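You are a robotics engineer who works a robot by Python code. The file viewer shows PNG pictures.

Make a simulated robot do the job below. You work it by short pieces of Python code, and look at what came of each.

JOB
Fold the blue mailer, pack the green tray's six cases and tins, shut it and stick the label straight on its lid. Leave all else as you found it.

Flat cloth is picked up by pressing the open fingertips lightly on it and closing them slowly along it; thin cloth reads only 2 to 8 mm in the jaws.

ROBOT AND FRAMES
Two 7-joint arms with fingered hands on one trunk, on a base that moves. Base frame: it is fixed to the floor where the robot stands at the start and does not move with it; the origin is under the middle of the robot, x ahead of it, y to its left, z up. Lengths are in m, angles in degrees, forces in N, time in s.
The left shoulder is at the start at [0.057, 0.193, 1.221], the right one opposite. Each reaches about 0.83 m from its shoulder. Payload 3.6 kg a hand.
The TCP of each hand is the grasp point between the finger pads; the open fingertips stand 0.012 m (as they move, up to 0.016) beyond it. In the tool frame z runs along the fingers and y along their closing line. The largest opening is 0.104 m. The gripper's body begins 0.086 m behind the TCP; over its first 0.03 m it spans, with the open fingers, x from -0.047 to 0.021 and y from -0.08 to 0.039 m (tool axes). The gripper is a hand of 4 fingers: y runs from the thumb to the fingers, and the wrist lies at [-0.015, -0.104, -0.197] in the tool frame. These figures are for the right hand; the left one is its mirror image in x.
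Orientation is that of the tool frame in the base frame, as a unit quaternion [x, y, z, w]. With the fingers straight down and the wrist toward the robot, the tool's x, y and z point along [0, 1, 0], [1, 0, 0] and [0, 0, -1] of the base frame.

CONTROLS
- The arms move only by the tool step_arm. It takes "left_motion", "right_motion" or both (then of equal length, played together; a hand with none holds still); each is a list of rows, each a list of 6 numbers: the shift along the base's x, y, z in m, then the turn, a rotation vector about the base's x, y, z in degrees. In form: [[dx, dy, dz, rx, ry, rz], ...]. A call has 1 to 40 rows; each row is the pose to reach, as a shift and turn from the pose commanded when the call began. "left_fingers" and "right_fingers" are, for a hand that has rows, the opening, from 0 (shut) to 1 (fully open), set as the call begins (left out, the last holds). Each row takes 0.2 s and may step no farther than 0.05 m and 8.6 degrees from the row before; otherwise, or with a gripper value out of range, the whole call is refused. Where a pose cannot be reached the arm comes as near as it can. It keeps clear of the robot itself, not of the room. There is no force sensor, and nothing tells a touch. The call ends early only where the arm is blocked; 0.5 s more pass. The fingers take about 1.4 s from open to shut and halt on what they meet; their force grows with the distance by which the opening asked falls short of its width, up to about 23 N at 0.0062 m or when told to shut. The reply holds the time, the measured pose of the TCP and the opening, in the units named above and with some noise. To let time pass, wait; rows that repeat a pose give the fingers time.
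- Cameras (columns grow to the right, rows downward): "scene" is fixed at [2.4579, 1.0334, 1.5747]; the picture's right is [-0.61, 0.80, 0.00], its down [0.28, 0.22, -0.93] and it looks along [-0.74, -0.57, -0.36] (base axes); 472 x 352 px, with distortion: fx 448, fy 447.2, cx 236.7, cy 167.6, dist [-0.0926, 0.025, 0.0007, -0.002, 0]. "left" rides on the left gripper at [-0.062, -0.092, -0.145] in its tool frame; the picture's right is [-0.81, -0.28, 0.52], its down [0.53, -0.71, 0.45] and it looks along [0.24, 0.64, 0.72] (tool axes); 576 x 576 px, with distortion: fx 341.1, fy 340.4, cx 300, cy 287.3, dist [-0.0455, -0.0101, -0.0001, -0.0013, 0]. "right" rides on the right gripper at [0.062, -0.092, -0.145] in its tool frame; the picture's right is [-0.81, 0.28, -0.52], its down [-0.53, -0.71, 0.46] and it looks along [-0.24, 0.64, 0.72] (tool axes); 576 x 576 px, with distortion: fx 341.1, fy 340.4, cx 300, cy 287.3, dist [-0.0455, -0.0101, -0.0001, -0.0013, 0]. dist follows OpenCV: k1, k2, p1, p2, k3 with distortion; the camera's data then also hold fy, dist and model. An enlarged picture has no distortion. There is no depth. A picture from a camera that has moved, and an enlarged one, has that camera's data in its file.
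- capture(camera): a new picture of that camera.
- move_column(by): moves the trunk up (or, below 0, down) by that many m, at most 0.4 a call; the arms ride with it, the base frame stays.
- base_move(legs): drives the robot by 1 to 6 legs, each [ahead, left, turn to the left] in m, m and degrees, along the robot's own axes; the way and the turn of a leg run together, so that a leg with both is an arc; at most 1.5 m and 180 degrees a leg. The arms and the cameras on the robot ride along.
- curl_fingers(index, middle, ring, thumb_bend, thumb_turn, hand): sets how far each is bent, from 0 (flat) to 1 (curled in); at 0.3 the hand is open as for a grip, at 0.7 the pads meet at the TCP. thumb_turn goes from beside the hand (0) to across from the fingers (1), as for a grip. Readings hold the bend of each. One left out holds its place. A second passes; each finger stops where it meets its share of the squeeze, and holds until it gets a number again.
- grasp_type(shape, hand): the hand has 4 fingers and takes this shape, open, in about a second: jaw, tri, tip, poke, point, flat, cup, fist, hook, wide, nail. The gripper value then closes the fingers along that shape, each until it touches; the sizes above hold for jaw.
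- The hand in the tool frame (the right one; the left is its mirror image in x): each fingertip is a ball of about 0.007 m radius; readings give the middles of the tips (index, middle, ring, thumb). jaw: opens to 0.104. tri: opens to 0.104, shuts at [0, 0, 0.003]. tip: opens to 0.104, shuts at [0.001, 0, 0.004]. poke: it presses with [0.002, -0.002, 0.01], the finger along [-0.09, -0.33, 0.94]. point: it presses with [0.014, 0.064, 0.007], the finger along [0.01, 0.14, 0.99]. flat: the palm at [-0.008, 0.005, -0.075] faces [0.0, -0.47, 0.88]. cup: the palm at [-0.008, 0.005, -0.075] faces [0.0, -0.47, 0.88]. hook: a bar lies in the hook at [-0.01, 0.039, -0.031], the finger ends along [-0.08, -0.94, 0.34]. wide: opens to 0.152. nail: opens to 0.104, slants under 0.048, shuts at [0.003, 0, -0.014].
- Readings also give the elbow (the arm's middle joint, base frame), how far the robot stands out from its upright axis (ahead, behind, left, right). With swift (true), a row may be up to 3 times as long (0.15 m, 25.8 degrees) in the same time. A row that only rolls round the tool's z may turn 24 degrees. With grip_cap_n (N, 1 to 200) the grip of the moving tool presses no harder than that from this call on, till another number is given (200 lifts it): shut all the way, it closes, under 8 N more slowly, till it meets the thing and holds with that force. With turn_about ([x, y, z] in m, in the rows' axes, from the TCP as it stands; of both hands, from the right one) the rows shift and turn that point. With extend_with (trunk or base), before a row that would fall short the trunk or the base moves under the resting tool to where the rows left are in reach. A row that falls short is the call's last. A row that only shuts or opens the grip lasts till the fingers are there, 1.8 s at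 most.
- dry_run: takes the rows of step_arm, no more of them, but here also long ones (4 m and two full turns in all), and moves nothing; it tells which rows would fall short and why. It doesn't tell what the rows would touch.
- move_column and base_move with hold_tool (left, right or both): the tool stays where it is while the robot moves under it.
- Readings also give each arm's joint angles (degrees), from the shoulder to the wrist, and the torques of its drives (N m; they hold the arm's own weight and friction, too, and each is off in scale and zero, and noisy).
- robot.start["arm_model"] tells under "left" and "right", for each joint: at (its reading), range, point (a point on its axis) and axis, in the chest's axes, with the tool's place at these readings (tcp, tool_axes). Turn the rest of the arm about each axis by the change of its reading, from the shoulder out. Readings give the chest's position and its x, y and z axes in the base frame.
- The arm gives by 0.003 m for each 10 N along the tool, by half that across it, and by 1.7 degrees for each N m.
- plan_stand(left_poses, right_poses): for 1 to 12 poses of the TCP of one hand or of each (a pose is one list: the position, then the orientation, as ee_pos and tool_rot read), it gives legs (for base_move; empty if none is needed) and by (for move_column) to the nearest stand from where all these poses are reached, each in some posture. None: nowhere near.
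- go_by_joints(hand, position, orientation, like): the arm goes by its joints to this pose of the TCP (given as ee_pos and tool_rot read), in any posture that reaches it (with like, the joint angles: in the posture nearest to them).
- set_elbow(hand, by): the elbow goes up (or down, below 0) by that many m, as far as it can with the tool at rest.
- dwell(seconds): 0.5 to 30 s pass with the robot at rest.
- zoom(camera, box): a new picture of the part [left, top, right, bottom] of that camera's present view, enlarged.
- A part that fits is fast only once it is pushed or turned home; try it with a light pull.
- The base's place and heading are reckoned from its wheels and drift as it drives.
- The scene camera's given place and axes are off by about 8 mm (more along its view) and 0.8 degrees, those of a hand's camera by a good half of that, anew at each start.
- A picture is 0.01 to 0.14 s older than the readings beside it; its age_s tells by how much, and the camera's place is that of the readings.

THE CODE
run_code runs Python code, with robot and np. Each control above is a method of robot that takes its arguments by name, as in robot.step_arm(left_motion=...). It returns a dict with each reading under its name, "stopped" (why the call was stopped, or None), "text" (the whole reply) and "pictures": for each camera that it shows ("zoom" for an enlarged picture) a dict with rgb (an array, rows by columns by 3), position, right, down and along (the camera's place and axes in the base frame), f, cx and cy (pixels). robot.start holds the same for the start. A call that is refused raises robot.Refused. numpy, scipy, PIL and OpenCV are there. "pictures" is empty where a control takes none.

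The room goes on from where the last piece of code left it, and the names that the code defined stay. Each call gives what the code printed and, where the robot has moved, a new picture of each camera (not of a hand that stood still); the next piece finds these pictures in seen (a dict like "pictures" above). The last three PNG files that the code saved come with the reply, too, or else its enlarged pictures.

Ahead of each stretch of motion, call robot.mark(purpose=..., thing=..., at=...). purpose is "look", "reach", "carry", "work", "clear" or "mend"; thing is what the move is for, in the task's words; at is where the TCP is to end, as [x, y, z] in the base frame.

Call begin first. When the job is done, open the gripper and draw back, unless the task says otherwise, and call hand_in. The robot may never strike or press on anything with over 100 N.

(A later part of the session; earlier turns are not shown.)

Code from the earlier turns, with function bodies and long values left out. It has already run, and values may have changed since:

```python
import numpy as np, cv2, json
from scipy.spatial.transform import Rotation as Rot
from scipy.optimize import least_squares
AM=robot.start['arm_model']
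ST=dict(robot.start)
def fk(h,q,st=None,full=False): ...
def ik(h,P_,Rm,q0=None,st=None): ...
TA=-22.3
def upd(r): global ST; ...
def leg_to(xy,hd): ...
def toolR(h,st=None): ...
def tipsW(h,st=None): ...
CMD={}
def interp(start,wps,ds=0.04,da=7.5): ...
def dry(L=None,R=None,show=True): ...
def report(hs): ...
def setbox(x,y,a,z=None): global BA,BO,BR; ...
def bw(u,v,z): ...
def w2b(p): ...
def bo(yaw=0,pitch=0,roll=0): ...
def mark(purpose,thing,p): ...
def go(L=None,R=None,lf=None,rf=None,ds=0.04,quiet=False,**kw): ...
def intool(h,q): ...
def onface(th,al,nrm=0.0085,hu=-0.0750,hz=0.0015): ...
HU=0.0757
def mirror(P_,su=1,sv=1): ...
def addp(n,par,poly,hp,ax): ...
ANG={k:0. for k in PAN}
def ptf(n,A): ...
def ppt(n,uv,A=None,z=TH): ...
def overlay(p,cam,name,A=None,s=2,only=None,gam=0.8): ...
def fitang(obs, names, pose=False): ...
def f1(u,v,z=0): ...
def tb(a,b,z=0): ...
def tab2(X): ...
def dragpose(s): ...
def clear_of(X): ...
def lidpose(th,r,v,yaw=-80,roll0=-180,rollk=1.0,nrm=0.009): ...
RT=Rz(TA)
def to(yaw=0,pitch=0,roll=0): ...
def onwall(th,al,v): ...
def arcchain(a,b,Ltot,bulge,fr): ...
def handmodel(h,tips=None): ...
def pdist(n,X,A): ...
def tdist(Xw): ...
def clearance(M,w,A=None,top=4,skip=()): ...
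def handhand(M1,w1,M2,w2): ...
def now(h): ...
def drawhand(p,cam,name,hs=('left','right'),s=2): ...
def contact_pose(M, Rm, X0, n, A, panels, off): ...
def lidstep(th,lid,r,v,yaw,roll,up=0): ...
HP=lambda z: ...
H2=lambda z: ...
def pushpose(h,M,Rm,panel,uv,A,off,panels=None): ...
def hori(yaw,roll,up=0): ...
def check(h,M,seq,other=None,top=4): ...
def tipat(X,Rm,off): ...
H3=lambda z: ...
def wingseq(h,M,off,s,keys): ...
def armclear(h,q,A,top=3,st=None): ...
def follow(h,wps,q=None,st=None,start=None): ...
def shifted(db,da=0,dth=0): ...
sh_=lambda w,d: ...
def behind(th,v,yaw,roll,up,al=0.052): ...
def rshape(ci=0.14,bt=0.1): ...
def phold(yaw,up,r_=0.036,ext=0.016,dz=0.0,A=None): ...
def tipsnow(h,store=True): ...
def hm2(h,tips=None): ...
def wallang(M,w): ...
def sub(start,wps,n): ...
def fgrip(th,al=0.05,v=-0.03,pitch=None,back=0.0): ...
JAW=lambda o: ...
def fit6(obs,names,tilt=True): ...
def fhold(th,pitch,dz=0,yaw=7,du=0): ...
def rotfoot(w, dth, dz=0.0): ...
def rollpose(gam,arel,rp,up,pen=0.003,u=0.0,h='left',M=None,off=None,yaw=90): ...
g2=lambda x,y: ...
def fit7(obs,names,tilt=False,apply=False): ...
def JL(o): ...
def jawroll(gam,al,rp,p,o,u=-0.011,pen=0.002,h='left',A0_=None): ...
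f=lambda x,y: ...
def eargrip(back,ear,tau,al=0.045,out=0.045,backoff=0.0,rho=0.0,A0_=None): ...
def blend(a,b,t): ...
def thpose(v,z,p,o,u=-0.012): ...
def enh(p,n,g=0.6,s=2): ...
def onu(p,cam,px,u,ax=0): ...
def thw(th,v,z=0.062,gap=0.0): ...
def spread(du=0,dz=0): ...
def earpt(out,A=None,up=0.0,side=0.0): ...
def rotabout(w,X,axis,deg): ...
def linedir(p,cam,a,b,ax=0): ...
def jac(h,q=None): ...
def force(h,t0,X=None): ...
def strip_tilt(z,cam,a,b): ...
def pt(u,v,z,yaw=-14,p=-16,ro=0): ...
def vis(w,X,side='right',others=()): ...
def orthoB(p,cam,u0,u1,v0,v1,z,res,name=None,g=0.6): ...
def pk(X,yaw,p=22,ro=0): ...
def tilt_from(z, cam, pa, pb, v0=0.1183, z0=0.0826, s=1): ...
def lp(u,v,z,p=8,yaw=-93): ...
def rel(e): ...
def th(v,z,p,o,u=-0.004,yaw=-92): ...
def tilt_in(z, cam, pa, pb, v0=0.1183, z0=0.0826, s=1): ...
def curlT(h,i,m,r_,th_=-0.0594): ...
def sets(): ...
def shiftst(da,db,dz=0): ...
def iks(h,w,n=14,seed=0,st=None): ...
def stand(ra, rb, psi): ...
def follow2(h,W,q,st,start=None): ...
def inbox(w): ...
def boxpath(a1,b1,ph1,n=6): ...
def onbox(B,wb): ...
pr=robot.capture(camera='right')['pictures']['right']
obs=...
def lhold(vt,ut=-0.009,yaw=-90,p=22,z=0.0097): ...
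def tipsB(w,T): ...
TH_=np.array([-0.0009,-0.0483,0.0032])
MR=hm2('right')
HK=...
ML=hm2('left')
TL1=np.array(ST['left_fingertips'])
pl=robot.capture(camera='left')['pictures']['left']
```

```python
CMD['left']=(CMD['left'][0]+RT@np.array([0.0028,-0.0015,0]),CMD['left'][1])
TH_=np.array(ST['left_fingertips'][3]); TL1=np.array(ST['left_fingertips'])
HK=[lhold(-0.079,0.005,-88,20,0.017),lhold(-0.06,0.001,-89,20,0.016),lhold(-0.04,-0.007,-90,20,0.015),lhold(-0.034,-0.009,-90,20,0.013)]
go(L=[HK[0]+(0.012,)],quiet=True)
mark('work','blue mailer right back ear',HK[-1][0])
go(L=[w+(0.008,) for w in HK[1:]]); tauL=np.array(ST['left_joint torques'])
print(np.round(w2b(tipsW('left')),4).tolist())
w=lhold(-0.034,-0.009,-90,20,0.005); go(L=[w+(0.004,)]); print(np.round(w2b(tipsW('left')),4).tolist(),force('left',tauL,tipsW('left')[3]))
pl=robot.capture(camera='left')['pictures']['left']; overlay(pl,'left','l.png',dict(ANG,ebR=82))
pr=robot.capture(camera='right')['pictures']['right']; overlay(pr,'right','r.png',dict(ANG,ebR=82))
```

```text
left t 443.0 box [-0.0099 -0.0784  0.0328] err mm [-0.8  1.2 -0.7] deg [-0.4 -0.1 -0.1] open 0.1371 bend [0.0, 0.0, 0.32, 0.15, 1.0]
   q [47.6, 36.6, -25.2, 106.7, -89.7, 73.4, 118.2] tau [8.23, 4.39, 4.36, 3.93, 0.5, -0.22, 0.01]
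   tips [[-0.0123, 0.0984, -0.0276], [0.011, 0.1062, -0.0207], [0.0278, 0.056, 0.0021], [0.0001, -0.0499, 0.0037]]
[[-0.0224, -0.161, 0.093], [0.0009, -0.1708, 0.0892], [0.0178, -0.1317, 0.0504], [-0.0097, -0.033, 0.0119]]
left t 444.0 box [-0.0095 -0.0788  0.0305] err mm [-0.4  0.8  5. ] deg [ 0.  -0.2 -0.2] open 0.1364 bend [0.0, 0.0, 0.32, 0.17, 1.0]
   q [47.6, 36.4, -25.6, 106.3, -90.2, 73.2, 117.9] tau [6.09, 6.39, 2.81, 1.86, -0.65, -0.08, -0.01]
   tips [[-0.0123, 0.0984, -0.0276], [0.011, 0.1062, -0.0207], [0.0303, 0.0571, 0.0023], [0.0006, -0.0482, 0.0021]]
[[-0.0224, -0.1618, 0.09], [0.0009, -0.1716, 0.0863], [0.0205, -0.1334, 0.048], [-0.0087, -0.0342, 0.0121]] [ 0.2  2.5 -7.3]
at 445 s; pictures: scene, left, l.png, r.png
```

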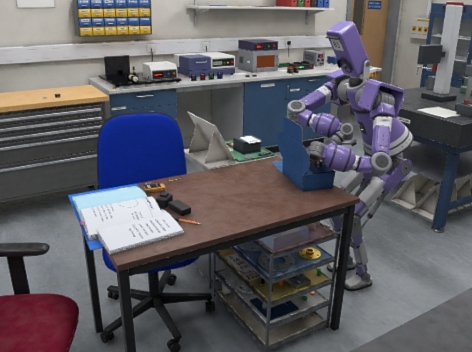

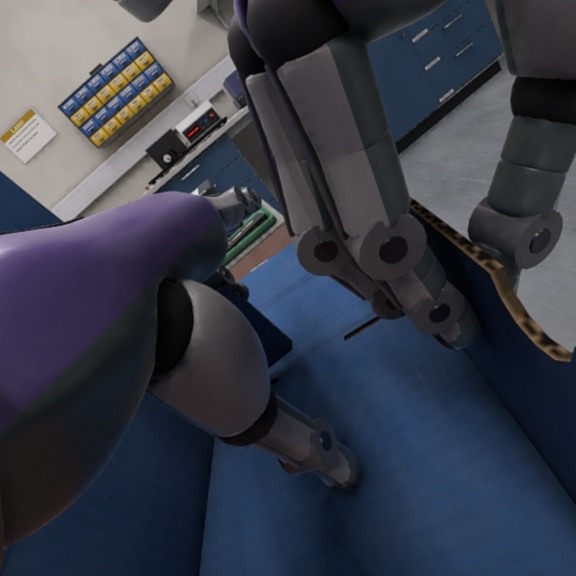

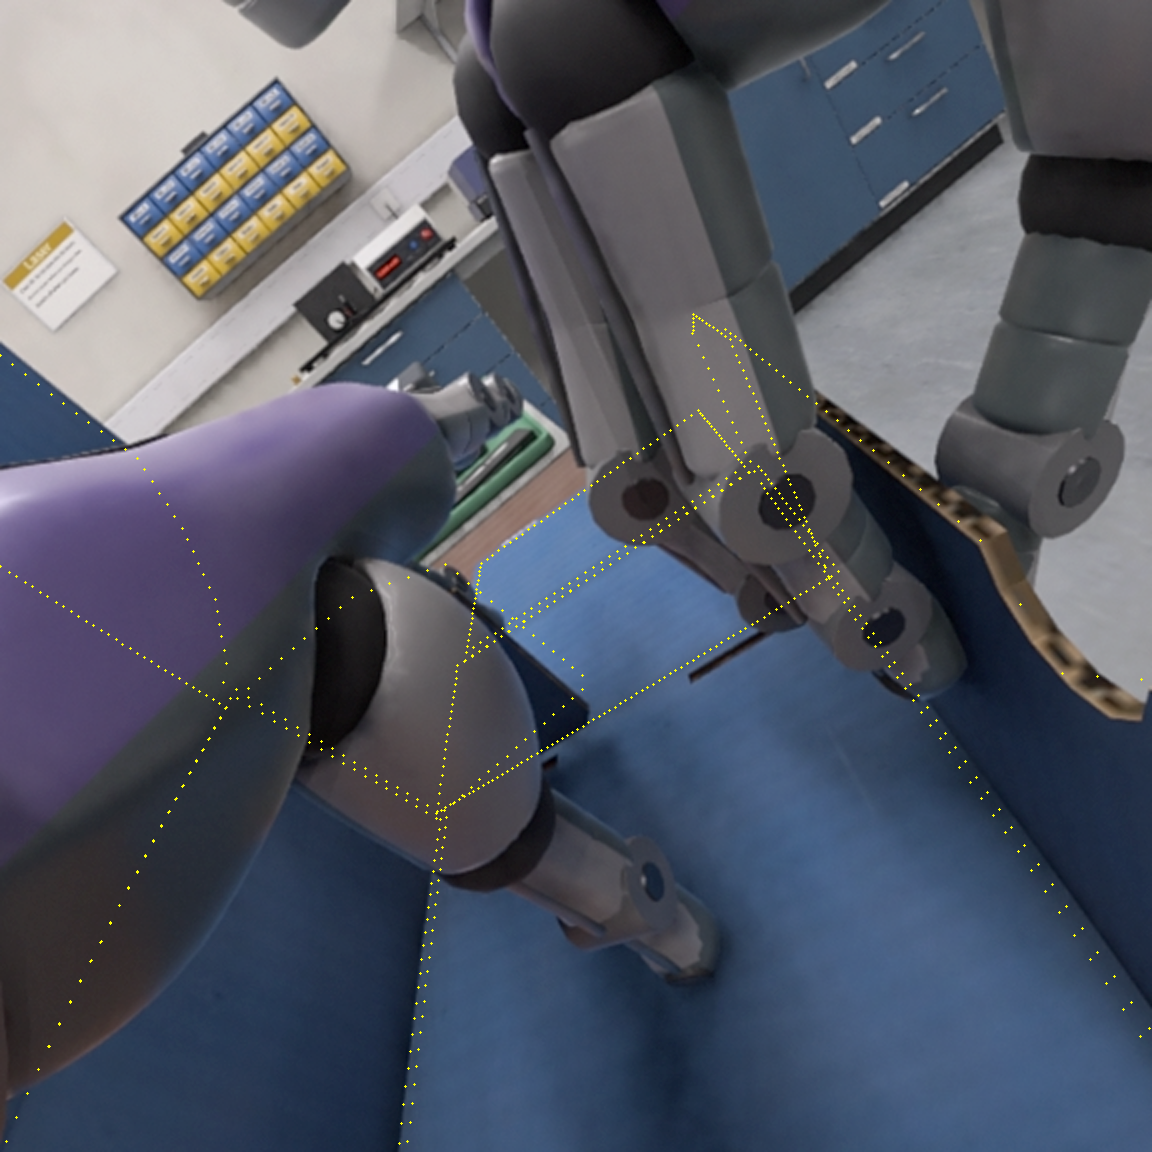

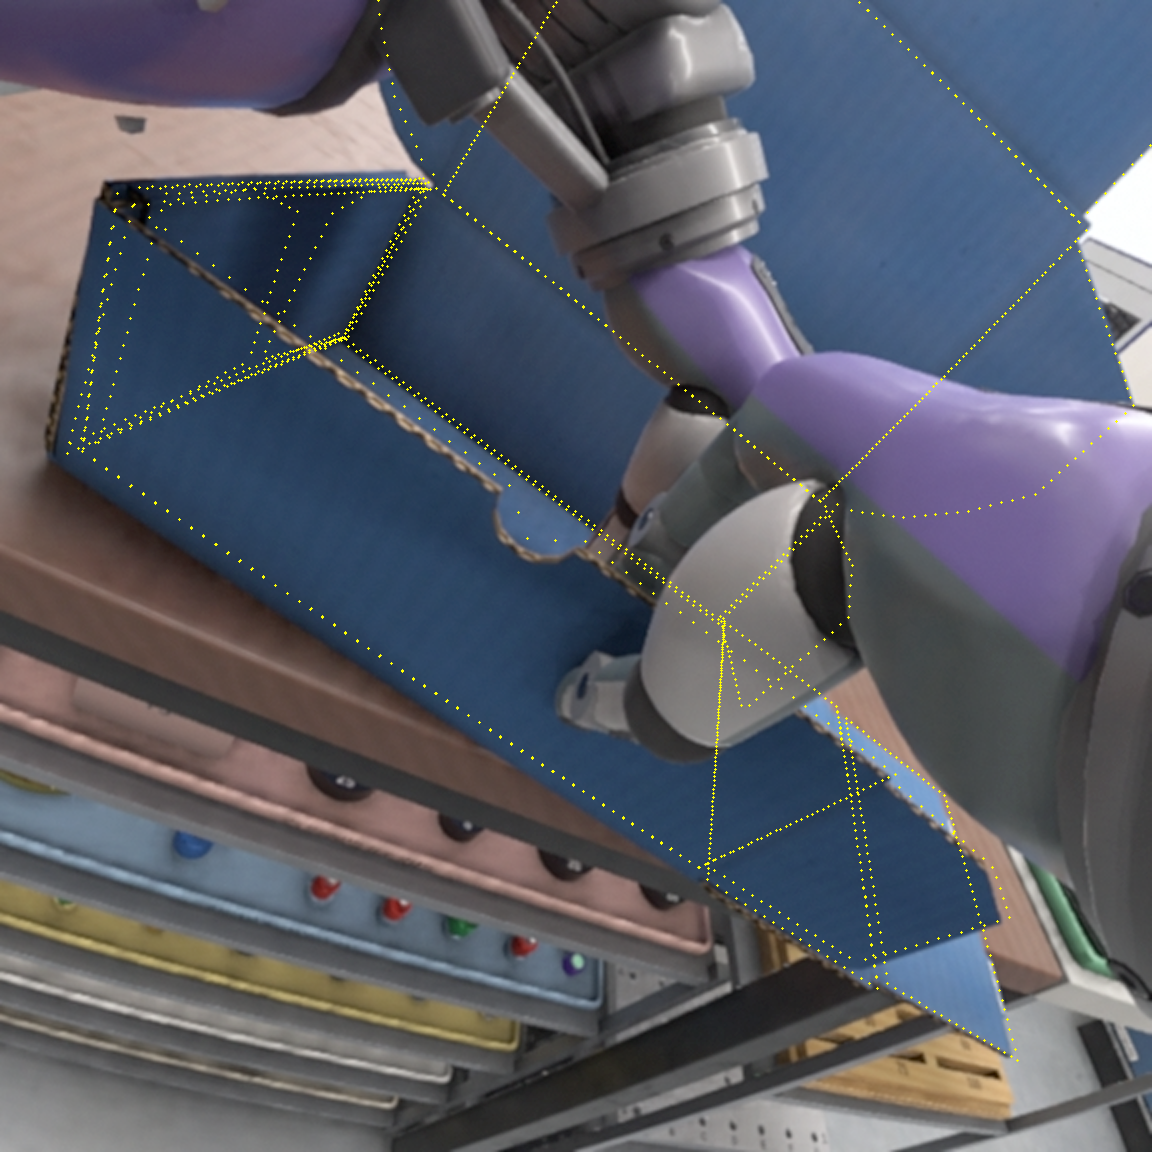

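```python
obs=[(pr,'right','front',(-0.1577,0.1153),f(98,201)),(pr,'right','owL',(-0.078,0.1183,0),f(46,453)),(pr,'right','iwR',(-0.0712,-0.2857),f(1009,1055)),(pr,'right','efR',(-0.14,-0.1878),f(999,922)),(pr,'right','front',(-0.1577,0.011),f(501,491)),(pr,'right','front',(-0.1577,-0.011),f(581,553)),(pr,'right','back',(0.157,-0.1153),f(1090,228)),
(pl,'left','ebR',(0.079,-0.1878),f(590,716)),(pl,'left','base',(-0.0265,-0.1118,0.0027),f(691,678)),(pl,'left','base',(0.0265,-0.1118,0.0027),f(556,763)),(pl,'left','front',(-0.1577,-0.011),f(998,535))]
fit7(obs,['front','back','ebR'],apply=True)
print(np.round(w2b(tipsW('left')),4).tolist())
FLATR=np.array([[0.0123,0.0984,-0.0276],[-0.011,0.1062,-0.0207],[-0.033,0.097,-0.024],[0.0402,0.0571,-0.0466]])
MF=hm2('right',FLATR); ML=hm2('left'); LP=(np.array(ST['left_ee_pos']),toolR('left'))
def earpush(e,s,yaw,z=0.028,up=0,pen=0.0):
    A=dict(ANG,efR=e); R_,t=ptf('efR',A); X0=BO+BR@ppt('efR',(-(HU+z),-(0.1153+s)),A,z=0)[0]; n=BR@R_[:,2]
    w=contact_pose(MF,hori(yaw,0,up),X0,n,A,['efR'],FLATR[0])[0]
    return (w[0]+n*pen,w[1]),A
EP=[earpush(0,0.035,22,pen=-0.008),earpush(25,0.04,26),earpush(50,0.04,32),earpush(75,0.04,38),earpush(96,0.038,42)]
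MJ=hm2('right',JAW(0.25))
OUT=[(bw(-0.088,-0.045,0.085),bo(2,19)),(bw(-0.10,-0.06,0.106),bo(5,22)),(bw(-0.15,-0.13,0.095),bo(15,26)),sh_(EP[0][0],(-0.02,-0.008,0.03))]
for w in interp(CMD['right'],OUT,0.02): print(np.round(w2b(w[0]),3),clearance(MJ,w,ANG,2),handhand(ML,LP,MJ,w))
for w,A in EP: print(tipsB(w,FLATR),clearance(MF,w,A,3),handhand(ML,LP,MF,w))
for q0 in(ST['right_joint angles'],[48,1,-75,124,-33,-109,59],[30,-5,-55,124,-40,-100,50]):
    print([(np.round(q).astype(int).tolist(),round(e,1)) for q,e,a in follow('right',[CMD['right']]+OUT+[w for w,_ in EP],q=q0)])
```

```text
{'front': 82.7, 'back': 82.4, 'ebR': 95.5} pose [-1.4  1.6  0.9] res [2, -3, 1, -1, 1, -1, 5, -3, 2, -1, 1, -4, -132, 138, 0, 0, 2, 0, -1, 0, 1, -2]
table [0.0858 0.3508 0.    ] -11.8
[[-0.0237, -0.163, 0.09], [-0.0005, -0.1732, 0.0863], [0.0197, -0.1353, 0.048], [-0.0079, -0.0357, 0.0121]]
[-0.085 -0.042  0.07 ] [(10.7, 'front', 'indexT'), (43.3, 'efR', 'ringT')] (8, 'palm', 'ring4')
[-0.088 -0.045  0.085] [(10.2, 'front', 'indexT'), (40.6, 'efR', 'ringT')] (11, 'palm', 'middle5')
[-0.094 -0.053  0.096] [(12.1, 'front', 'indexT'), (36.9, 'efR', 'ringT')] (21, 'palm', 'middle5')
[-0.1   -0.06   0.106] [(20.3, 'front', 'middleT'), (37.7, 'efR', 'ringT')] (29, 'palm', 'middle6')
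[-0.11  -0.074  0.104] [(18.2, 'front', 'middleT'), (28.3, 'efR', 'ringT')] (38, 'palm', 'middle6')
[-0.12  -0.088  0.102] [(18.8, 'front', 'middleT'), (24.3, 'efR', 'ringT')] (50, 'index3', 'ring6')
[-0.13  -0.102  0.099] [(22.8, 'front', 'middleT'), (25.5, 'efR', 'middleT')] (58, 'index4', 'ring6')
[-0.14  -0.116  0.097] [(29.3, 'front', 'middle7'), (31.2, 'efR', 'middleT')] (67, 'index5', 'ring6')
[-0.15  -0.13   0.095] [(37.6, 'efR', 'middle7'), (38.7, 'front', 'middle7')] (77, 'index6', 'ring6')
[-0.157 -0.14   0.079] [(34.4, 'efR', 'ring7'), (41.3, 'front', 'index7')] (81, 'index7', 'ring6')
[-0.163 -0.149  0.063] [(35.1, 'efR', 'ring6'), (46.8, 'front', 'index6')] (87, 'index7', 'ring5')
[-0.17  -0.159  0.048] [(39.6, 'efR', 'ring6'), (56.2, 'front', 'index5')] (95, 'indexT', 'ring5')
[-0.177 -0.169  0.032] [(45.8, 'efR', 'ring5'), (67.9, 'front', 'index5')] (104, 'indexT', 'ring5')
[-0.184 -0.178  0.016] [(53.6, 'efR', 'ring5'), (70.7, 'owR', 'ring7')] (116, 'indexT', 'ring4')
[-0.19  -0.188  0.   ] [(63.6, 'efR', 'ring5'), (71.8, 'owR', 'ring6')] (128, 'indexT', 'ring4')
[-0.197 -0.197 -0.016] [(74.3, 'efR', 'ring5'), (75.5, 'owR', 'ring6')] (141, 'indexT', 'ring4')
[[-0.113, -0.15, 0.025], [-0.095, -0.168, 0.023], [-0.096, -0.192, 0.021], [-0.166, -0.141, 0.022]] [(8.1, 'efR', 'middleT'), (18.4, 'owR', 'ringT'), (22.9, 'stR', 'ringT')] (84, 'indexT', 'middleT')
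[[-0.079, -0.159, 0.029], [-0.06, -0.176, 0.027], [-0.059, -0.2, 0.025], [-0.132, -0.154, 0.027]] [(0.1, 'efR', 'middleT'), (15.4, 'owR', 'ringT'), (15.4, 'stR', 'ringT')] (60, 'indexT', 'middleT')
[[-0.056, -0.149, 0.032], [-0.035, -0.164, 0.03], [-0.031, -0.187, 0.028], [-0.109, -0.15, 0.03]] [(0.1, 'efR', 'middleT'), (18.4, 'owR', 'ringT'), (21.4, 'table', 'ringT')] (43, 'indexT', 'middle7')
[[-0.043, -0.134, 0.034], [-0.021, -0.146, 0.031], [-0.015, -0.169, 0.03], [-0.096, -0.14, 0.031]] [(0.1, 'efR', 'indexT'), (20.0, 'owR', 'ringT'), (21.8, 'front', 'thumbT')] (31, 'ringT', 'middleT')
[[-0.041, -0.12, 0.034], [-0.018, -0.13, 0.032], [-0.01, -0.153, 0.03], [-0.093, -0.129, 0.032]] [(0.1, 'efR', 'indexT'), (11.7, 'front', 'thumbT'), (20.3, 'owR', 'ringT')] (25, 'ringT', 'ringT')
[([109, -9, -119, 122, 25, -113, 130], np.float64(0.0)), ([121, -16, -120, 126, 38, -113, 143], np.float64(0.0)), ([129, -19, -122, 133, 42, -113, 152], np.float64(0.0)), ([129, -21, -137, 142, 31, -113, 160], np.float64(42.3)), ([77, 30, -145, 136, -54, -108, 105], np.float64(0.0)), ([77, 29, -143, 130, -51, -103, 110], np.float64(0.0)), ([87, 34, -145, 131, -49, -93, 113], np.float64(0.0)), ([94, 37, -145, 130, -48, -82, 115], np.float64(0.0)), ([99, 38, -145, 128, -48, -72, 116], np.float64(0.0)), ([101, 37, -145, 127, -48, -68, 117], np.float64(0.0))]
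[([48, 2, -79, 122, -37, -105, 61], np.float64(0.0)), ([49, -1, -80, 126, -40, -111, 58], np.float64(0.0)), ([50, 2, -83, 133, -43, -113, 56], np.float64(0.0)), ([31, 20, -84, 142, -58, -90, 53], np.float64(25.8)), ([48, 48, -112, 136, -65, -82, 90], np.float64(0.0)), ([50, 45, -110, 130, -62, -79, 94], np.float64(0.0)), ([57, 51, -109, 131, -57, -70, 96], np.float64(0.0)), ([64, 53, -108, 130, -53, -60, 96], np.float64(0.0)), ([69, 53, -108, 128, -49, -51, 95], np.float64(0.0)), ([71, 53, -108, 127, -48, -47, 94], np.float64(0.0))]
[([32, -3, -69, 122, -47, -93, 47], np.float64(0.0)), ([33, -5, -71, 126, -52, -98, 45], np.float64(0.0)), ([32, -2, -74, 133, -53, -98, 42], np.float64(0.0)), ([19, 18, -75, 142, -61, -80, 47], np.float64(25.8)), ([43, 49, -106, 136, -66, -78, 88], np.float64(0.0)), ([45, 46, -104, 130, -63, -75, 92], np.float64(0.0)), ([51, 52, -103, 131, -58, -66, 93], np.float64(0.0)), ([58, 54, -102, 130, -53, -57, 93], np.float64(0.0)), ([63, 54, -102, 128, -49, -48, 92], np.float64(0.0)), ([66, 54, -102, 127, -47, -44, 91], np.float64(0.0))]
at 445 s; pictures: none, as the robot has not moved
```

```python
EP=[earpush(0,0.032,26,pen=-0.010),earpush(25,0.034,28),earpush(50,0.035,32),earpush(75,0.037,38),earpush(97,0.038,42)]
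OUT=[(bw(-0.089,-0.046,0.085),bo(3,18)),(bw(-0.098,-0.07,0.104),bo(10,19)),(bw(-0.128,-0.14,0.088),bo(24,21)),sh_(EP[0][0],(-0.012,-0.004,0.02))]
for w in interp(CMD['right'],OUT,0.03): print(np.round(w2b(w[0]),3),clearance(MJ,w,ANG,2),handhand(ML,LP,MJ,w))
mark('reach','blue mailer right front ear',EP[0][0][0])
r=upd(robot.set_elbow(hand='right',by=-0.2)); report(['right']); print(tab2(ST['right_elbow']))
print([(np.round(q).astype(int).tolist(),round(e,1)) for q,e,a in follow('right',OUT+[w for w,_ in EP])])
t=dry(R=OUT+[w for w,_ in EP])
```

```text
[-0.086 -0.043  0.07 ] [(10.2, 'front', 'indexT'), (42.9, 'efR', 'ringT')] (8, 'palm', 'ring4')
[-0.089 -0.046  0.085] [(9.1, 'front', 'indexT'), (39.8, 'efR', 'ringT')] (11, 'palm', 'middle5')
[-0.094 -0.058  0.094] [(10.8, 'front', 'indexT'), (33.2, 'efR', 'ringT')] (18, 'palm', 'middle5')
[-0.098 -0.07   0.104] [(17.7, 'front', 'indexT'), (31.5, 'efR', 'ringT')] (24, 'palm', 'middle6')
[-0.108 -0.093  0.099] [(11.6, 'front', 'middleT'), (18.3, 'efR', 'ringT')] (33, 'index3', 'ring6')
[-0.118 -0.117  0.093] [(9.7, 'front', 'middleT'), (11.5, 'efR', 'middleT')] (40, 'index5', 'ring6')
[-0.128 -0.14   0.088] [(14.6, 'efR', 'ringT'), (19.2, 'front', 'index7')] (49, 'index6', 'ring6')
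[-0.14  -0.151  0.065] [(10.1, 'efR', 'ring7'), (25.6, 'front', 'index6')] (59, 'index7', 'ring5')
[-0.153 -0.162  0.042] [(18.5, 'efR', 'ring5'), (41.2, 'front', 'index5')] (74, 'indexT', 'ring5')
[-0.165 -0.173  0.02 ] [(31.9, 'efR', 'ring5'), (53.9, 'owR', 'ring7')] (92, 'indexT', 'ring4')
[-0.178 -0.184 -0.003] [(48.5, 'efR', 'ring5'), (56.8, 'owR', 'ring6')] (113, 'indexT', 'ring4')
[-0.19  -0.195 -0.026] [(66.2, 'owR', 'ring6'), (66.4, 'efR', 'ring5')] (137, 'indexT', 'ring4')
right t 445.5 box [-0.0821 -0.0361  0.0525] err mm [ 0.1  3.4 -1.5] deg [ 0.1  0.1 -0.2] open 0.0 bend [0.71, 0.71, 0.71, 0.69, 1.0]
   q [103.7, -6.9, -115.8, 121.7, 19.7, -115.0, 124.5] tau [12.24, -2.13, 6.09, 1.93, -0.94, -1.04, -0.01]
   tips [[0.002, 0.0048, 0.0029], [-0.0125, 0.0035, 0.0035], [-0.0265, 0.005, -0.0023], [-0.0004, -0.0069, 0.0024]]
[-0.03   0.086  0.274]
[([119, -14, -119, 127, 37, -113, 141], np.float64(0.0)), ([124, -10, -121, 137, 33, -112, 140], np.float64(0.0)), ([114, -2, -137, 142, 4, -113, 131], np.float64(45.1)), ([68, 42, -132, 135, -60, -89, 99], np.float64(0.0)), ([68, 41, -131, 130, -58, -87, 102], np.float64(0.0)), ([75, 44, -130, 131, -54, -80, 104], np.float64(0.0)), ([81, 46, -130, 130, -51, -72, 105], np.float64(0.0)), ([87, 47, -130, 129, -50, -63, 106], np.float64(0.0)), ([90, 46, -130, 127, -49, -58, 107], np.float64(0.0))]
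right hand would fall short: row 3, 4, 5, 6, 7 (row 3: joint 4, 6 at its end (1 is at the shoulder); short by 0.047 m and 8.0 degrees; another posture of the arm reaches the last pose; with extend_with the robot looks for a place from which the rows are in reach)
at 446 s; pictures: scene
```

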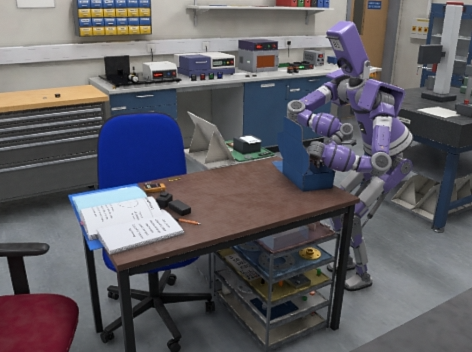

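```python
CMD['right']=(CMD['right'][0]+BR@np.array([0,0.002,-0.0005]),CMD['right'][1])
OUT=[(bw(-0.086,-0.044,0.08),bo(3,27)),(bw(-0.094,-0.065,0.108),bo(10,40)),(bw(-0.122,-0.14,0.09),bo(26,42)),(bw(-0.16,-0.175,0.03),bo(28,36)),sh_(EP[0][0],(-0.008,-0.003,0.012))]
for w in interp(CMD['right'],OUT,0.03): print(np.round(w2b(w[0]),3),clearance(MJ,w,ANG,2),handhand(ML,LP,MJ,w))
for (q,e,a) in follow('right',OUT+[w for w,_ in EP]):
    P_=fk('right',q,None,full=True)[2]; print(np.round(q).astype(int).tolist(),round(e,1),np.round(tab2(P_[5]),2),np.round(tab2(P_[3]),2))
t=dry(R=OUT+[w for w,_ in EP])
```

```text
[-0.084 -0.041  0.067] [(11.1, 'front', 'thumbT'), (45.0, 'efR', 'ringT')] (10, 'palm', 'ring4')
[-0.086 -0.044  0.08 ] [(10.5, 'front', 'thumbT'), (41.8, 'efR', 'ringT')] (14, 'palm', 'middle5')
[-0.09  -0.054  0.094] [(11.4, 'front', 'thumbT'), (38.4, 'efR', 'ringT')] (23, 'palm', 'middle6')
[-0.094 -0.065  0.108] [(15.5, 'front', 'thumbT'), (42.5, 'efR', 'ringT')] (31, 'palm', 'middle7')
[-0.103 -0.09   0.102] [(22.0, 'front', 'middleT'), (28.4, 'efR', 'ringT')] (41, 'index3', 'ring7')
[-0.113 -0.115  0.096] [(17.3, 'front', 'middleT'), (19.7, 'efR', 'middleT')] (46, 'index5', 'ring7')
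[-0.122 -0.14   0.09 ] [(19.3, 'efR', 'middleT'), (23.6, 'front', 'indexT')] (54, 'index7', 'ring7')
[-0.135 -0.152  0.07 ] [(15.7, 'efR', 'ringT'), (30.6, 'front', 'index7')] (64, 'index7', 'ring6')
[-0.147 -0.163  0.05 ] [(21.4, 'efR', 'ring7'), (45.3, 'front', 'index6')] (76, 'indexT', 'ring6')
[-0.16  -0.175  0.03 ] [(31.8, 'efR', 'ring6'), (59.7, 'owR', 'ringT')] (92, 'indexT', 'ring5')
[-0.169 -0.181  0.009] [(41.4, 'efR', 'ring5'), (54.9, 'owR', 'ring7')] (105, 'indexT', 'ring5')
[-0.177 -0.188 -0.013] [(52.2, 'efR', 'ring5'), (56.0, 'owR', 'ring6')] (120, 'indexT', 'ring4')
[-0.186 -0.194 -0.034] [(61.5, 'owR', 'ring5'), (63.3, 'efR', 'ring5')] (137, 'indexT', 'ring4')
[124, -21, -127, 125, 37, -113, 151] 7.0 [-0.18  0.33  0.21] [-0.02  0.16  0.38]
[134, -21, -134, 134, 29, -113, 156] 30.9 [-0.19  0.28  0.22] [-0.02  0.16  0.42]
[133, -21, -145, 142, 14, -113, 156] 60.6 [-0.21  0.22  0.21] [-0.02  0.15  0.41]
[85, 30, -145, 140, -58, -103, 102] 0.0 [-0.29  0.14  0.13] [-0.15 -0.1   0.19]
[79, 32, -145, 133, -54, -100, 108] 0.0 [-0.31  0.14  0.09] [-0.17 -0.1   0.18]
[79, 31, -144, 130, -53, -98, 110] 0.0 [-0.3   0.14  0.08] [-0.17 -0.1   0.18]
[87, 35, -145, 131, -50, -91, 113] 0.0 [-0.27  0.12  0.08] [-0.16 -0.12  0.21]
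[93, 36, -145, 130, -48, -83, 114] 0.0 [-0.24  0.11  0.09] [-0.14 -0.13  0.23]
[98, 37, -145, 129, -48, -73, 116] 0.0 [-0.21  0.09  0.09] [-0.14 -0.13  0.26]
[101, 37, -145, 127, -48, -68, 117] 0.0 [-0.19  0.09  0.09] [-0.13 -0.13  0.27]
right hand would fall short: row 2, 3, 4, 5, 6, 7, 8, 9 (row 2: the arm would meet the robot's body; short by 0.038 m and 15.0 degrees; another posture of the arm reaches the last pose; with extend_with the robot looks for a place from which the rows are in reach)
at 446 s; pictures: scene
```

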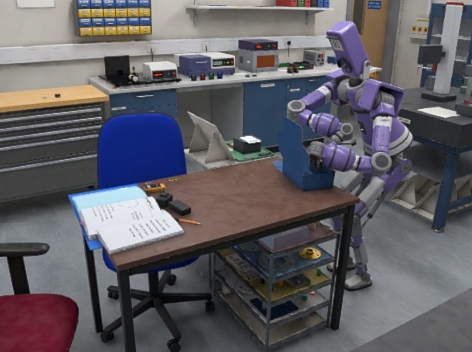

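```python
def swivel(h,w,q,dz=-0.02,n=14,st=None):
    q=np.array(q,float); out=[]; rg=np.array(AM[h]['range'])
    for k in range(n):
        z0=fk(h,q,st,full=True)[2][3][2]+dz; q0=q.copy()
        def f(q):
            p,R,P_=fk(h,q,st,full=True); return np.r_[(p-w[0])*1000,Rot.from_matrix(R@w[1].T).as_rotvec()*300,(P_[3][2]-z0)*50,(q-q0)*0.005]
        q=least_squares(f,q).x; out.append((q.copy(),tab2(fk(h,q,st,full=True)[2][3])))
    return out
for W in([(bw(-0.087,-0.045,0.085),bo(4,14)),(bw(-0.10,-0.08,0.106),bo(22,12))],[(bw(-0.087,-0.045,0.085),bo(4,14)),(bw(-0.10,-0.08,0.106),bo(18,12)),(bw(-0.115,-0.14,0.10),bo(40,12))]):
    for w in interp(CMD['right'],W,0.03): print(np.round(w2b(w[0]),3),clearance(MJ,w,ANG,1),handhand(ML,LP,MJ,w))
    F=follow('right',W); print([(np.round(q).astype(int).tolist(),round(e,1)) for q,e,a in F])
    for q,E in swivel('right',W[-1],F[-1][0],-0.03,10): print('   ',np.round(q).astype(int).tolist(),np.round(E,2))
    t=dry(R=W)
```

```text
[-0.085 -0.041  0.069] [(11.0, 'front', 'indexT')] (5, 'palm', 'ring4')
[-0.087 -0.045  0.085] [(10.7, 'front', 'indexT')] (6, 'palm', 'ring5')
[-0.091 -0.057  0.092] [(8.9, 'front', 'indexT')] (10, 'palm', 'ring5')
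[-0.096 -0.068  0.099] [(11.2, 'front', 'indexT')] (16, 'palm', 'ring5')
[-0.1   -0.08   0.106] [(16.7, 'front', 'indexT')] (23, 'palm', 'middle6')
[([114, -8, -114, 127, 33, -113, 131], np.float64(0.0)), ([123, 3, -118, 142, 27, -99, 123], np.float64(0.9))]
    [118, 6, -114, 142, 24, -102, 117] [-0.02  0.01  0.35]
    [112, 9, -111, 142, 21, -104, 111] [-0.03  0.    0.32]
    [106, 11, -107, 142, 18, -107, 104] [-0.04 -0.01  0.29]
    [99, 12, -103, 142, 14, -109, 97] [-0.05 -0.01  0.26]
    [93, 14, -98, 142, 10, -110, 90] [-0.07 -0.01  0.23]
    [86, 14, -93, 142, 6, -111, 82] [-0.09 -0.01  0.2 ]
    [78, 14, -88, 142, 0, -111, 73] [-0.11 -0.01  0.17]
    [69, 14, -82, 142, -5, -111, 64] [-0.14  0.    0.14]
    [59, 12, -75, 142, -12, -109, 52] [-0.18  0.02  0.11]
    [44, 7, -66, 142, -21, -105, 36] [-0.25  0.06  0.08]
every row is in reach
[-0.085 -0.041  0.069] [(11.0, 'front', 'indexT')] (5, 'palm', 'ring4')
[-0.087 -0.045  0.085] [(10.7, 'front', 'indexT')] (6, 'palm', 'ring5')
[-0.094 -0.062  0.096] [(9.7, 'front', 'indexT')] (14, 'palm', 'ring5')
[-0.1   -0.08   0.106] [(16.8, 'front', 'indexT')] (23, 'palm', 'middle6')
[-0.105 -0.1    0.104] [(14.4, 'front', 'middleT')] (25, 'index3', 'ring6')
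[-0.11  -0.12   0.102] [(12.6, 'front', 'middleT')] (28, 'index4', 'ring6')
[-0.115 -0.14   0.1  ] [(15.0, 'efR', 'middleT')] (32, 'index5', 'ring6')
[([114, -8, -114, 127, 33, -113, 131], np.float64(0.0)), ([121, 2, -116, 141, 29, -103, 124], np.float64(0.0)), ([146, 1, -145, 142, 6, -63, 138], np.float64(51.0))]
    [140, 11, -141, 153, 5, -77, 128] [-0.04 -0.02  0.46]
    [134, 17, -137, 153, 6, -78, 119] [-0.04 -0.05  0.43]
    [129, 23, -132, 153, 6, -79, 110] [-0.05 -0.07  0.4 ]
    [122, 27, -127, 153, 7, -80, 103] [-0.07 -0.09  0.37]
    [116, 31, -121, 153, 7, -81, 95] [-0.08 -0.11  0.34]
    [109, 34, -114, 153, 8, -82, 88] [-0.1  -0.12  0.31]
    [101, 37, -107, 153, 8, -83, 81] [-0.12 -0.13  0.28]
    [92, 38, -100, 153, 8, -84, 73] [-0.14 -0.13  0.25]
    [83, 39, -91, 153, 8, -85, 66] [-0.16 -0.13  0.22]
    [73, 39, -82, 153, 8, -86, 58] [-0.18 -0.12  0.19]
right hand would fall short: row 3 (row 3: joint 4 at its end (1 is at the shoulder); short by 0.053 m and 19.0 degrees; the last pose is in reach with the trunk moved by 0.1 m; with extend_with the robot looks for a place from which the rows are in reach)
at 446 s; pictures: scene
```

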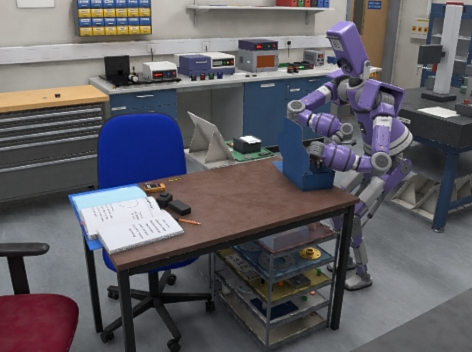

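```python
OUT=[(bw(-0.088,-0.045,0.085),bo(3,19)),(bw(-0.098,-0.07,0.106),bo(10,22)),(bw(-0.128,-0.14,0.09),bo(22,26)),(bw(-0.16,-0.175,0.03),bo(26,28)),sh_(EP[0][0],(-0.008,-0.003,0.012))]
WK=[(0,0,0.13,-0.058,42,9),(10,2,0.125,-0.05,45,6),(24,5,0.115,-0.03,55,2),(38,6,0.095,-0.02,65,-2),(52,4,0.072,-0.01,72,-4),(64,3,0.064,0,78,-5),(88,3,0.058,0,80,-5)]
WS=wingseq('right',MF,FLATR[1],-1,WK)
JR=[jawroll(*k,h='right')[0] for k in[(85,26,.044,23,1),(90,72,.045,28,1),(90,130,.048,14,.36)]]+[tipat(bw(0,-0.1135,0.093),bo(90,43),np.array(JAW(0.33))[1])]
for ra,rb,psi in[(-0.44,0.28,-12),(-0.44,0.25,-12)]:
    st=stand(ra,rb,psi); print(ra,rb,psi)
    print(' left',np.round(ik('left',*CMD['left'],ST['left_joint angles'],st)[0]))
    q=ik('right',*CMD['right'],ST['right_joint angles'],st)[0]; print(' right',np.round(q))
    S=swivel('right',CMD['right'],q,-0.04,5,st)
    for q,E in S: print('   ',np.round(q).astype(int).tolist(),np.round(E,2))
    for q,e,a in follow('right',OUT+[w for w,_ in EP]+[w for w,_ in WS]+JR,q=S[-1][0],st=st):
        P_=fk('right',q,st,full=True)[2]; print('  ',np.round(q).astype(int).tolist(),round(e,1),np.round(tab2(P_[5]),2),np.round(tab2(P_[3]),2))
```

```text
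-0.44 0.28 -12
 left [ 60.  32. -26.  86. -87.  79. 108.]
 right [ 108.   -5. -112.  109.   21. -101.  117.]
    [99, -2, -106, 109, 13, -104, 108] [-0.12  0.05  0.25]
    [90, 0, -99, 109, 5, -105, 98] [-0.14  0.05  0.21]
    [81, 0, -91, 109, -5, -105, 87] [-0.17  0.05  0.17]
    [69, 0, -82, 109, -16, -103, 75] [-0.21  0.06  0.13]
    [53, -4, -69, 109, -31, -96, 58] [-0.27  0.1   0.09]
   [54, -5, -70, 114, -33, -101, 56] 0.0 [-0.17  0.33  0.24] [-0.27  0.1   0.1 ]
   [54, 2, -70, 125, -29, -99, 51] 0.0 [-0.2   0.29  0.25] [-0.27  0.06  0.09]
   [50, 26, -71, 141, -24, -83, 52] 0.0 [-0.24  0.19  0.22] [-0.33 -0.06  0.1 ]
   [41, 40, -75, 139, -36, -65, 64] 0.0 [-0.28  0.15  0.16] [-0.39 -0.11  0.13]
   [35, 44, -77, 129, -50, -56, 76] 0.0 [-0.31  0.14  0.09] [-0.42 -0.12  0.14]
   [35, 43, -77, 126, -50, -54, 77] 0.0 [-0.3   0.14  0.08] [-0.42 -0.12  0.13]
   [41, 45, -75, 125, -43, -50, 77] 0.0 [-0.27  0.12  0.08] [-0.4  -0.13  0.14]
   [47, 45, -75, 123, -36, -44, 74] 0.0 [-0.24  0.11  0.09] [-0.38 -0.14  0.15]
   [53, 46, -77, 120, -30, -37, 72] 0.0 [-0.21  0.09  0.09] [-0.35 -0.15  0.16]
   [58, 45, -79, 118, -26, -33, 70] 0.0 [-0.19  0.09  0.09] [-0.34 -0.15  0.17]
   [40, 56, -71, 103, -108, -25, 146] 0.0 [-0.26 -0.02 -0.  ] [-0.42 -0.17  0.19]
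   [41, 60, -66, 110, -98, -16, 138] 0.0 [-0.24 -0.03  0.04] [-0.42 -0.19  0.21]
   [68, 65, -87, 111, -115, -9, 164] 0.0 [-0.19 -0.06  0.09] [-0.37 -0.21  0.25]
   [120, 50, -144, 109, -102, -24, 170] 0.0 [-0.13 -0.06  0.12] [-0.24 -0.19  0.35]
   [123, 42, -145, 107, -99, -22, 170] 8.9 [-0.1  -0.03  0.13] [-0.21 -0.17  0.36]
   [125, 38, -145, 105, -99, -21, 170] 19.7 [-0.08 -0.01  0.14] [-0.19 -0.15  0.37]
   [125, 34, -145, 104, -97, -21, 170] 19.9 [-0.07  0.    0.14] [-0.17 -0.14  0.37]
   [141, 30, -143, 114, -90, -14, 170] 38.5 [-0.05  0.05  0.24] [-0.17 -0.12  0.45]
   [135, 24, -143, 109, -90, -23, 170] 34.3 [-0.04  0.07  0.21] [-0.14 -0.1   0.42]
   [111, 27, -103, 89, -60, 31, 128] 0.0 [0.04 0.1  0.23] [-0.15 -0.1   0.32]
   [82, 35, -71, 85, -36, 43, 87] 0.0 [0.02 0.01 0.15] [-0.23 -0.13  0.21]
-0.44 0.25 -12
 left [ 58.  35. -24.  86. -85.  81. 106.]
 right [ 106.  -10. -111.  104.   22. -101.  116.]
    [98, -8, -105, 104, 13, -104, 107] [-0.12  0.05  0.25]
    [89, -6, -98, 104, 4, -105, 97] [-0.14  0.05  0.21]
    [79, -5, -91, 104, -7, -105, 86] [-0.17  0.05  0.17]
    [66, -6, -81, 104, -20, -102, 73] [-0.21  0.06  0.13]
    [45, -12, -65, 104, -39, -90, 52] [-0.31  0.12  0.09]
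   [45, -13, -66, 109, -42, -95, 49] 0.0 [-0.17  0.33  0.24] [-0.3   0.12  0.09]
   [45, -6, -67, 120, -38, -93, 43] 0.0 [-0.2   0.29  0.25] [-0.31  0.08  0.08]
   [41, 16, -66, 138, -29, -81, 43] 0.0 [-0.24  0.19  0.22] [-0.36 -0.03  0.08]
   [33, 32, -69, 137, -37, -63, 54] 0.0 [-0.28  0.15  0.16] [-0.42 -0.1   0.1 ]
   [26, 36, -69, 128, -50, -53, 67] 0.0 [-0.31  0.14  0.09] [-0.45 -0.11  0.11]
   [27, 35, -69, 125, -50, -51, 68] 0.0 [-0.3   0.14  0.08] [-0.45 -0.11  0.11]
   [33, 37, -67, 124, -41, -48, 67] 0.0 [-0.27  0.12  0.08] [-0.42 -0.13  0.12]
   [40, 38, -68, 122, -34, -44, 64] 0.0 [-0.24  0.11  0.09] [-0.39 -0.14  0.12]
   [47, 40, -70, 119, -26, -38, 61] 0.0 [-0.21  0.09  0.09] [-0.36 -0.15  0.13]
   [51, 39, -73, 117, -21, -35, 59] 0.0 [-0.19  0.09  0.09] [-0.35 -0.15  0.14]
   [11, 35, -28, 104, -46, 10, 62] 0.0 [-0.26 -0.02 -0.  ] [-0.5  -0.11  0.12]
   [21, 48, -41, 112, -41, -1, 69] 0.0 [-0.24 -0.03  0.04] [-0.47 -0.17  0.16]
   [53, 60, -69, 114, -31, -2, 74] 0.0 [-0.19 -0.06  0.09] [-0.38 -0.22  0.22]
   [86, 58, -98, 111, -26, 2, 81] 0.0 [-0.13 -0.06  0.12] [-0.31 -0.23  0.27]
   [97, 51, -107, 105, -26, 8, 85] 0.0 [-0.09 -0.04  0.13] [-0.26 -0.22  0.28]
   [101, 46, -108, 98, -27, 16, 86] 0.0 [-0.05 -0.04  0.14] [-0.23 -0.2   0.29]
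   [103, 42, -109, 96, -27, 16, 88] 0.0 [-0.03 -0.02  0.14] [-0.21 -0.19  0.29]
   [120, 36, -113, 97, -25, 27, 98] 0.0 [0.02 0.01 0.25] [-0.17 -0.17  0.36]
   [111, 32, -106, 92, -24, 25, 92] 0.0 [0.02 0.04 0.21] [-0.16 -0.15  0.32]
   [124, 17, -123, 89, -25, 18, 107] 0.0 [0.04 0.1  0.23] [-0.12 -0.09  0.38]
   [93, 34, -90, 86, -16, 35, 74] 0.0 [0.02 0.01 0.15] [-0.2  -0.15  0.25]
at 446 s; pictures: none, as the robot has not moved
```

```python
leg=leg_to(tb(-0.45,0.24),TA-12); print(leg)
mark('reach','blue mailer right front ear',EP[0][0][0])
r=upd(robot.base_move(legs=[leg],hold_tool='both')); report(['left','right']); print(tab2([*ST['robot x, y, heading'][:2],0]),ST['robot x, y, heading'][2]-TA, r['text'].split('\n')[-1])
r=upd(robot.set_elbow(hand='right',by=-0.2)); report(['right']); print(tab2(ST['right_elbow']))
print(np.round(w2b(tipsW('left')),4).tolist())
pl=robot.capture(camera='left')['pictures']['left']; overlay(pl,'left','l.png')
pr=robot.capture(camera='right')['pictures']['right']; overlay(pr,'right','r.png')
```

```text
[-0.07757252344287036, -0.06974753326405185, -0.09999999999999432]
left t 449.3 box [-0.0068 -0.0789  0.0299] err mm [2.2 2.1 4.4] deg [ 0.5 -0.2 -0.1] open 0.1367 bend [0.0, 0.0, 0.34, 0.14, 1.0]
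   q [59.6, 35.3, -23.4, 83.7, -84.0, 82.8, 104.9] tau [8.45, 5.89, 3.23, 2.7, -0.05, -0.25, -0.07]
   tips [[-0.0123, 0.0984, -0.0276], [0.011, 0.1062, -0.0207], [0.0285, 0.0551, 0.0001], [0.0006, -0.0482, 0.0021]]
right t 449.3 box [-0.0796 -0.0363  0.0533] err mm [ 2.7  1.2 -0.2] deg [ 0.  -0.  -0.2] open 0.0 bend [0.7, 0.71, 0.71, 0.69, 1.0]
   q [105.8, -11.6, -110.2, 100.4, 22.1, -99.8, 114.4] tau [13.19, -3.61, 7.11, 2.24, -1.13, 0.55, 0.1]
   tips [[0.0089, 0.0049, 0.0024], [-0.0109, 0.005, 0.0034], [-0.0265, 0.005, -0.0023], [0.0014, -0.0075, 0.0019]]
[-0.4471  0.2372 -0.7405] -12.099999999999998 chest axes: [[0.7034, -0.4805, -0.5237], [0.5642, 0.8256, 0.0002], [0.4322, -0.2956, 0.8519]]
right t 451.5 box [-0.0797 -0.0359  0.0532] err mm [ 2.5  1.5 -0.3] deg [-0.   0.2 -0. ] open 0.0 bend [0.7, 0.71, 0.71, 0.69, 1.0]
   q [51.4, -12.4, -68.3, 100.5, -34.2, -93.1, 56.7] tau [9.34, -7.83, 1.73, 5.63, -1.16, 0.53, 0.1]
   tips [[0.0051, 0.0055, 0.0037], [-0.0103, 0.0054, 0.004], [-0.0268, 0.0046, -0.0011], [0.0014, -0.0075, 0.0019]]
[-0.2851  0.1017  0.0988]
[[-0.0207, -0.1621, 0.0884], [0.0025, -0.1722, 0.0846], [0.0221, -0.1344, 0.0499], [-0.005, -0.0329, 0.0102]]
at 452 s; pictures: scene, left, l.png, r.png
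```

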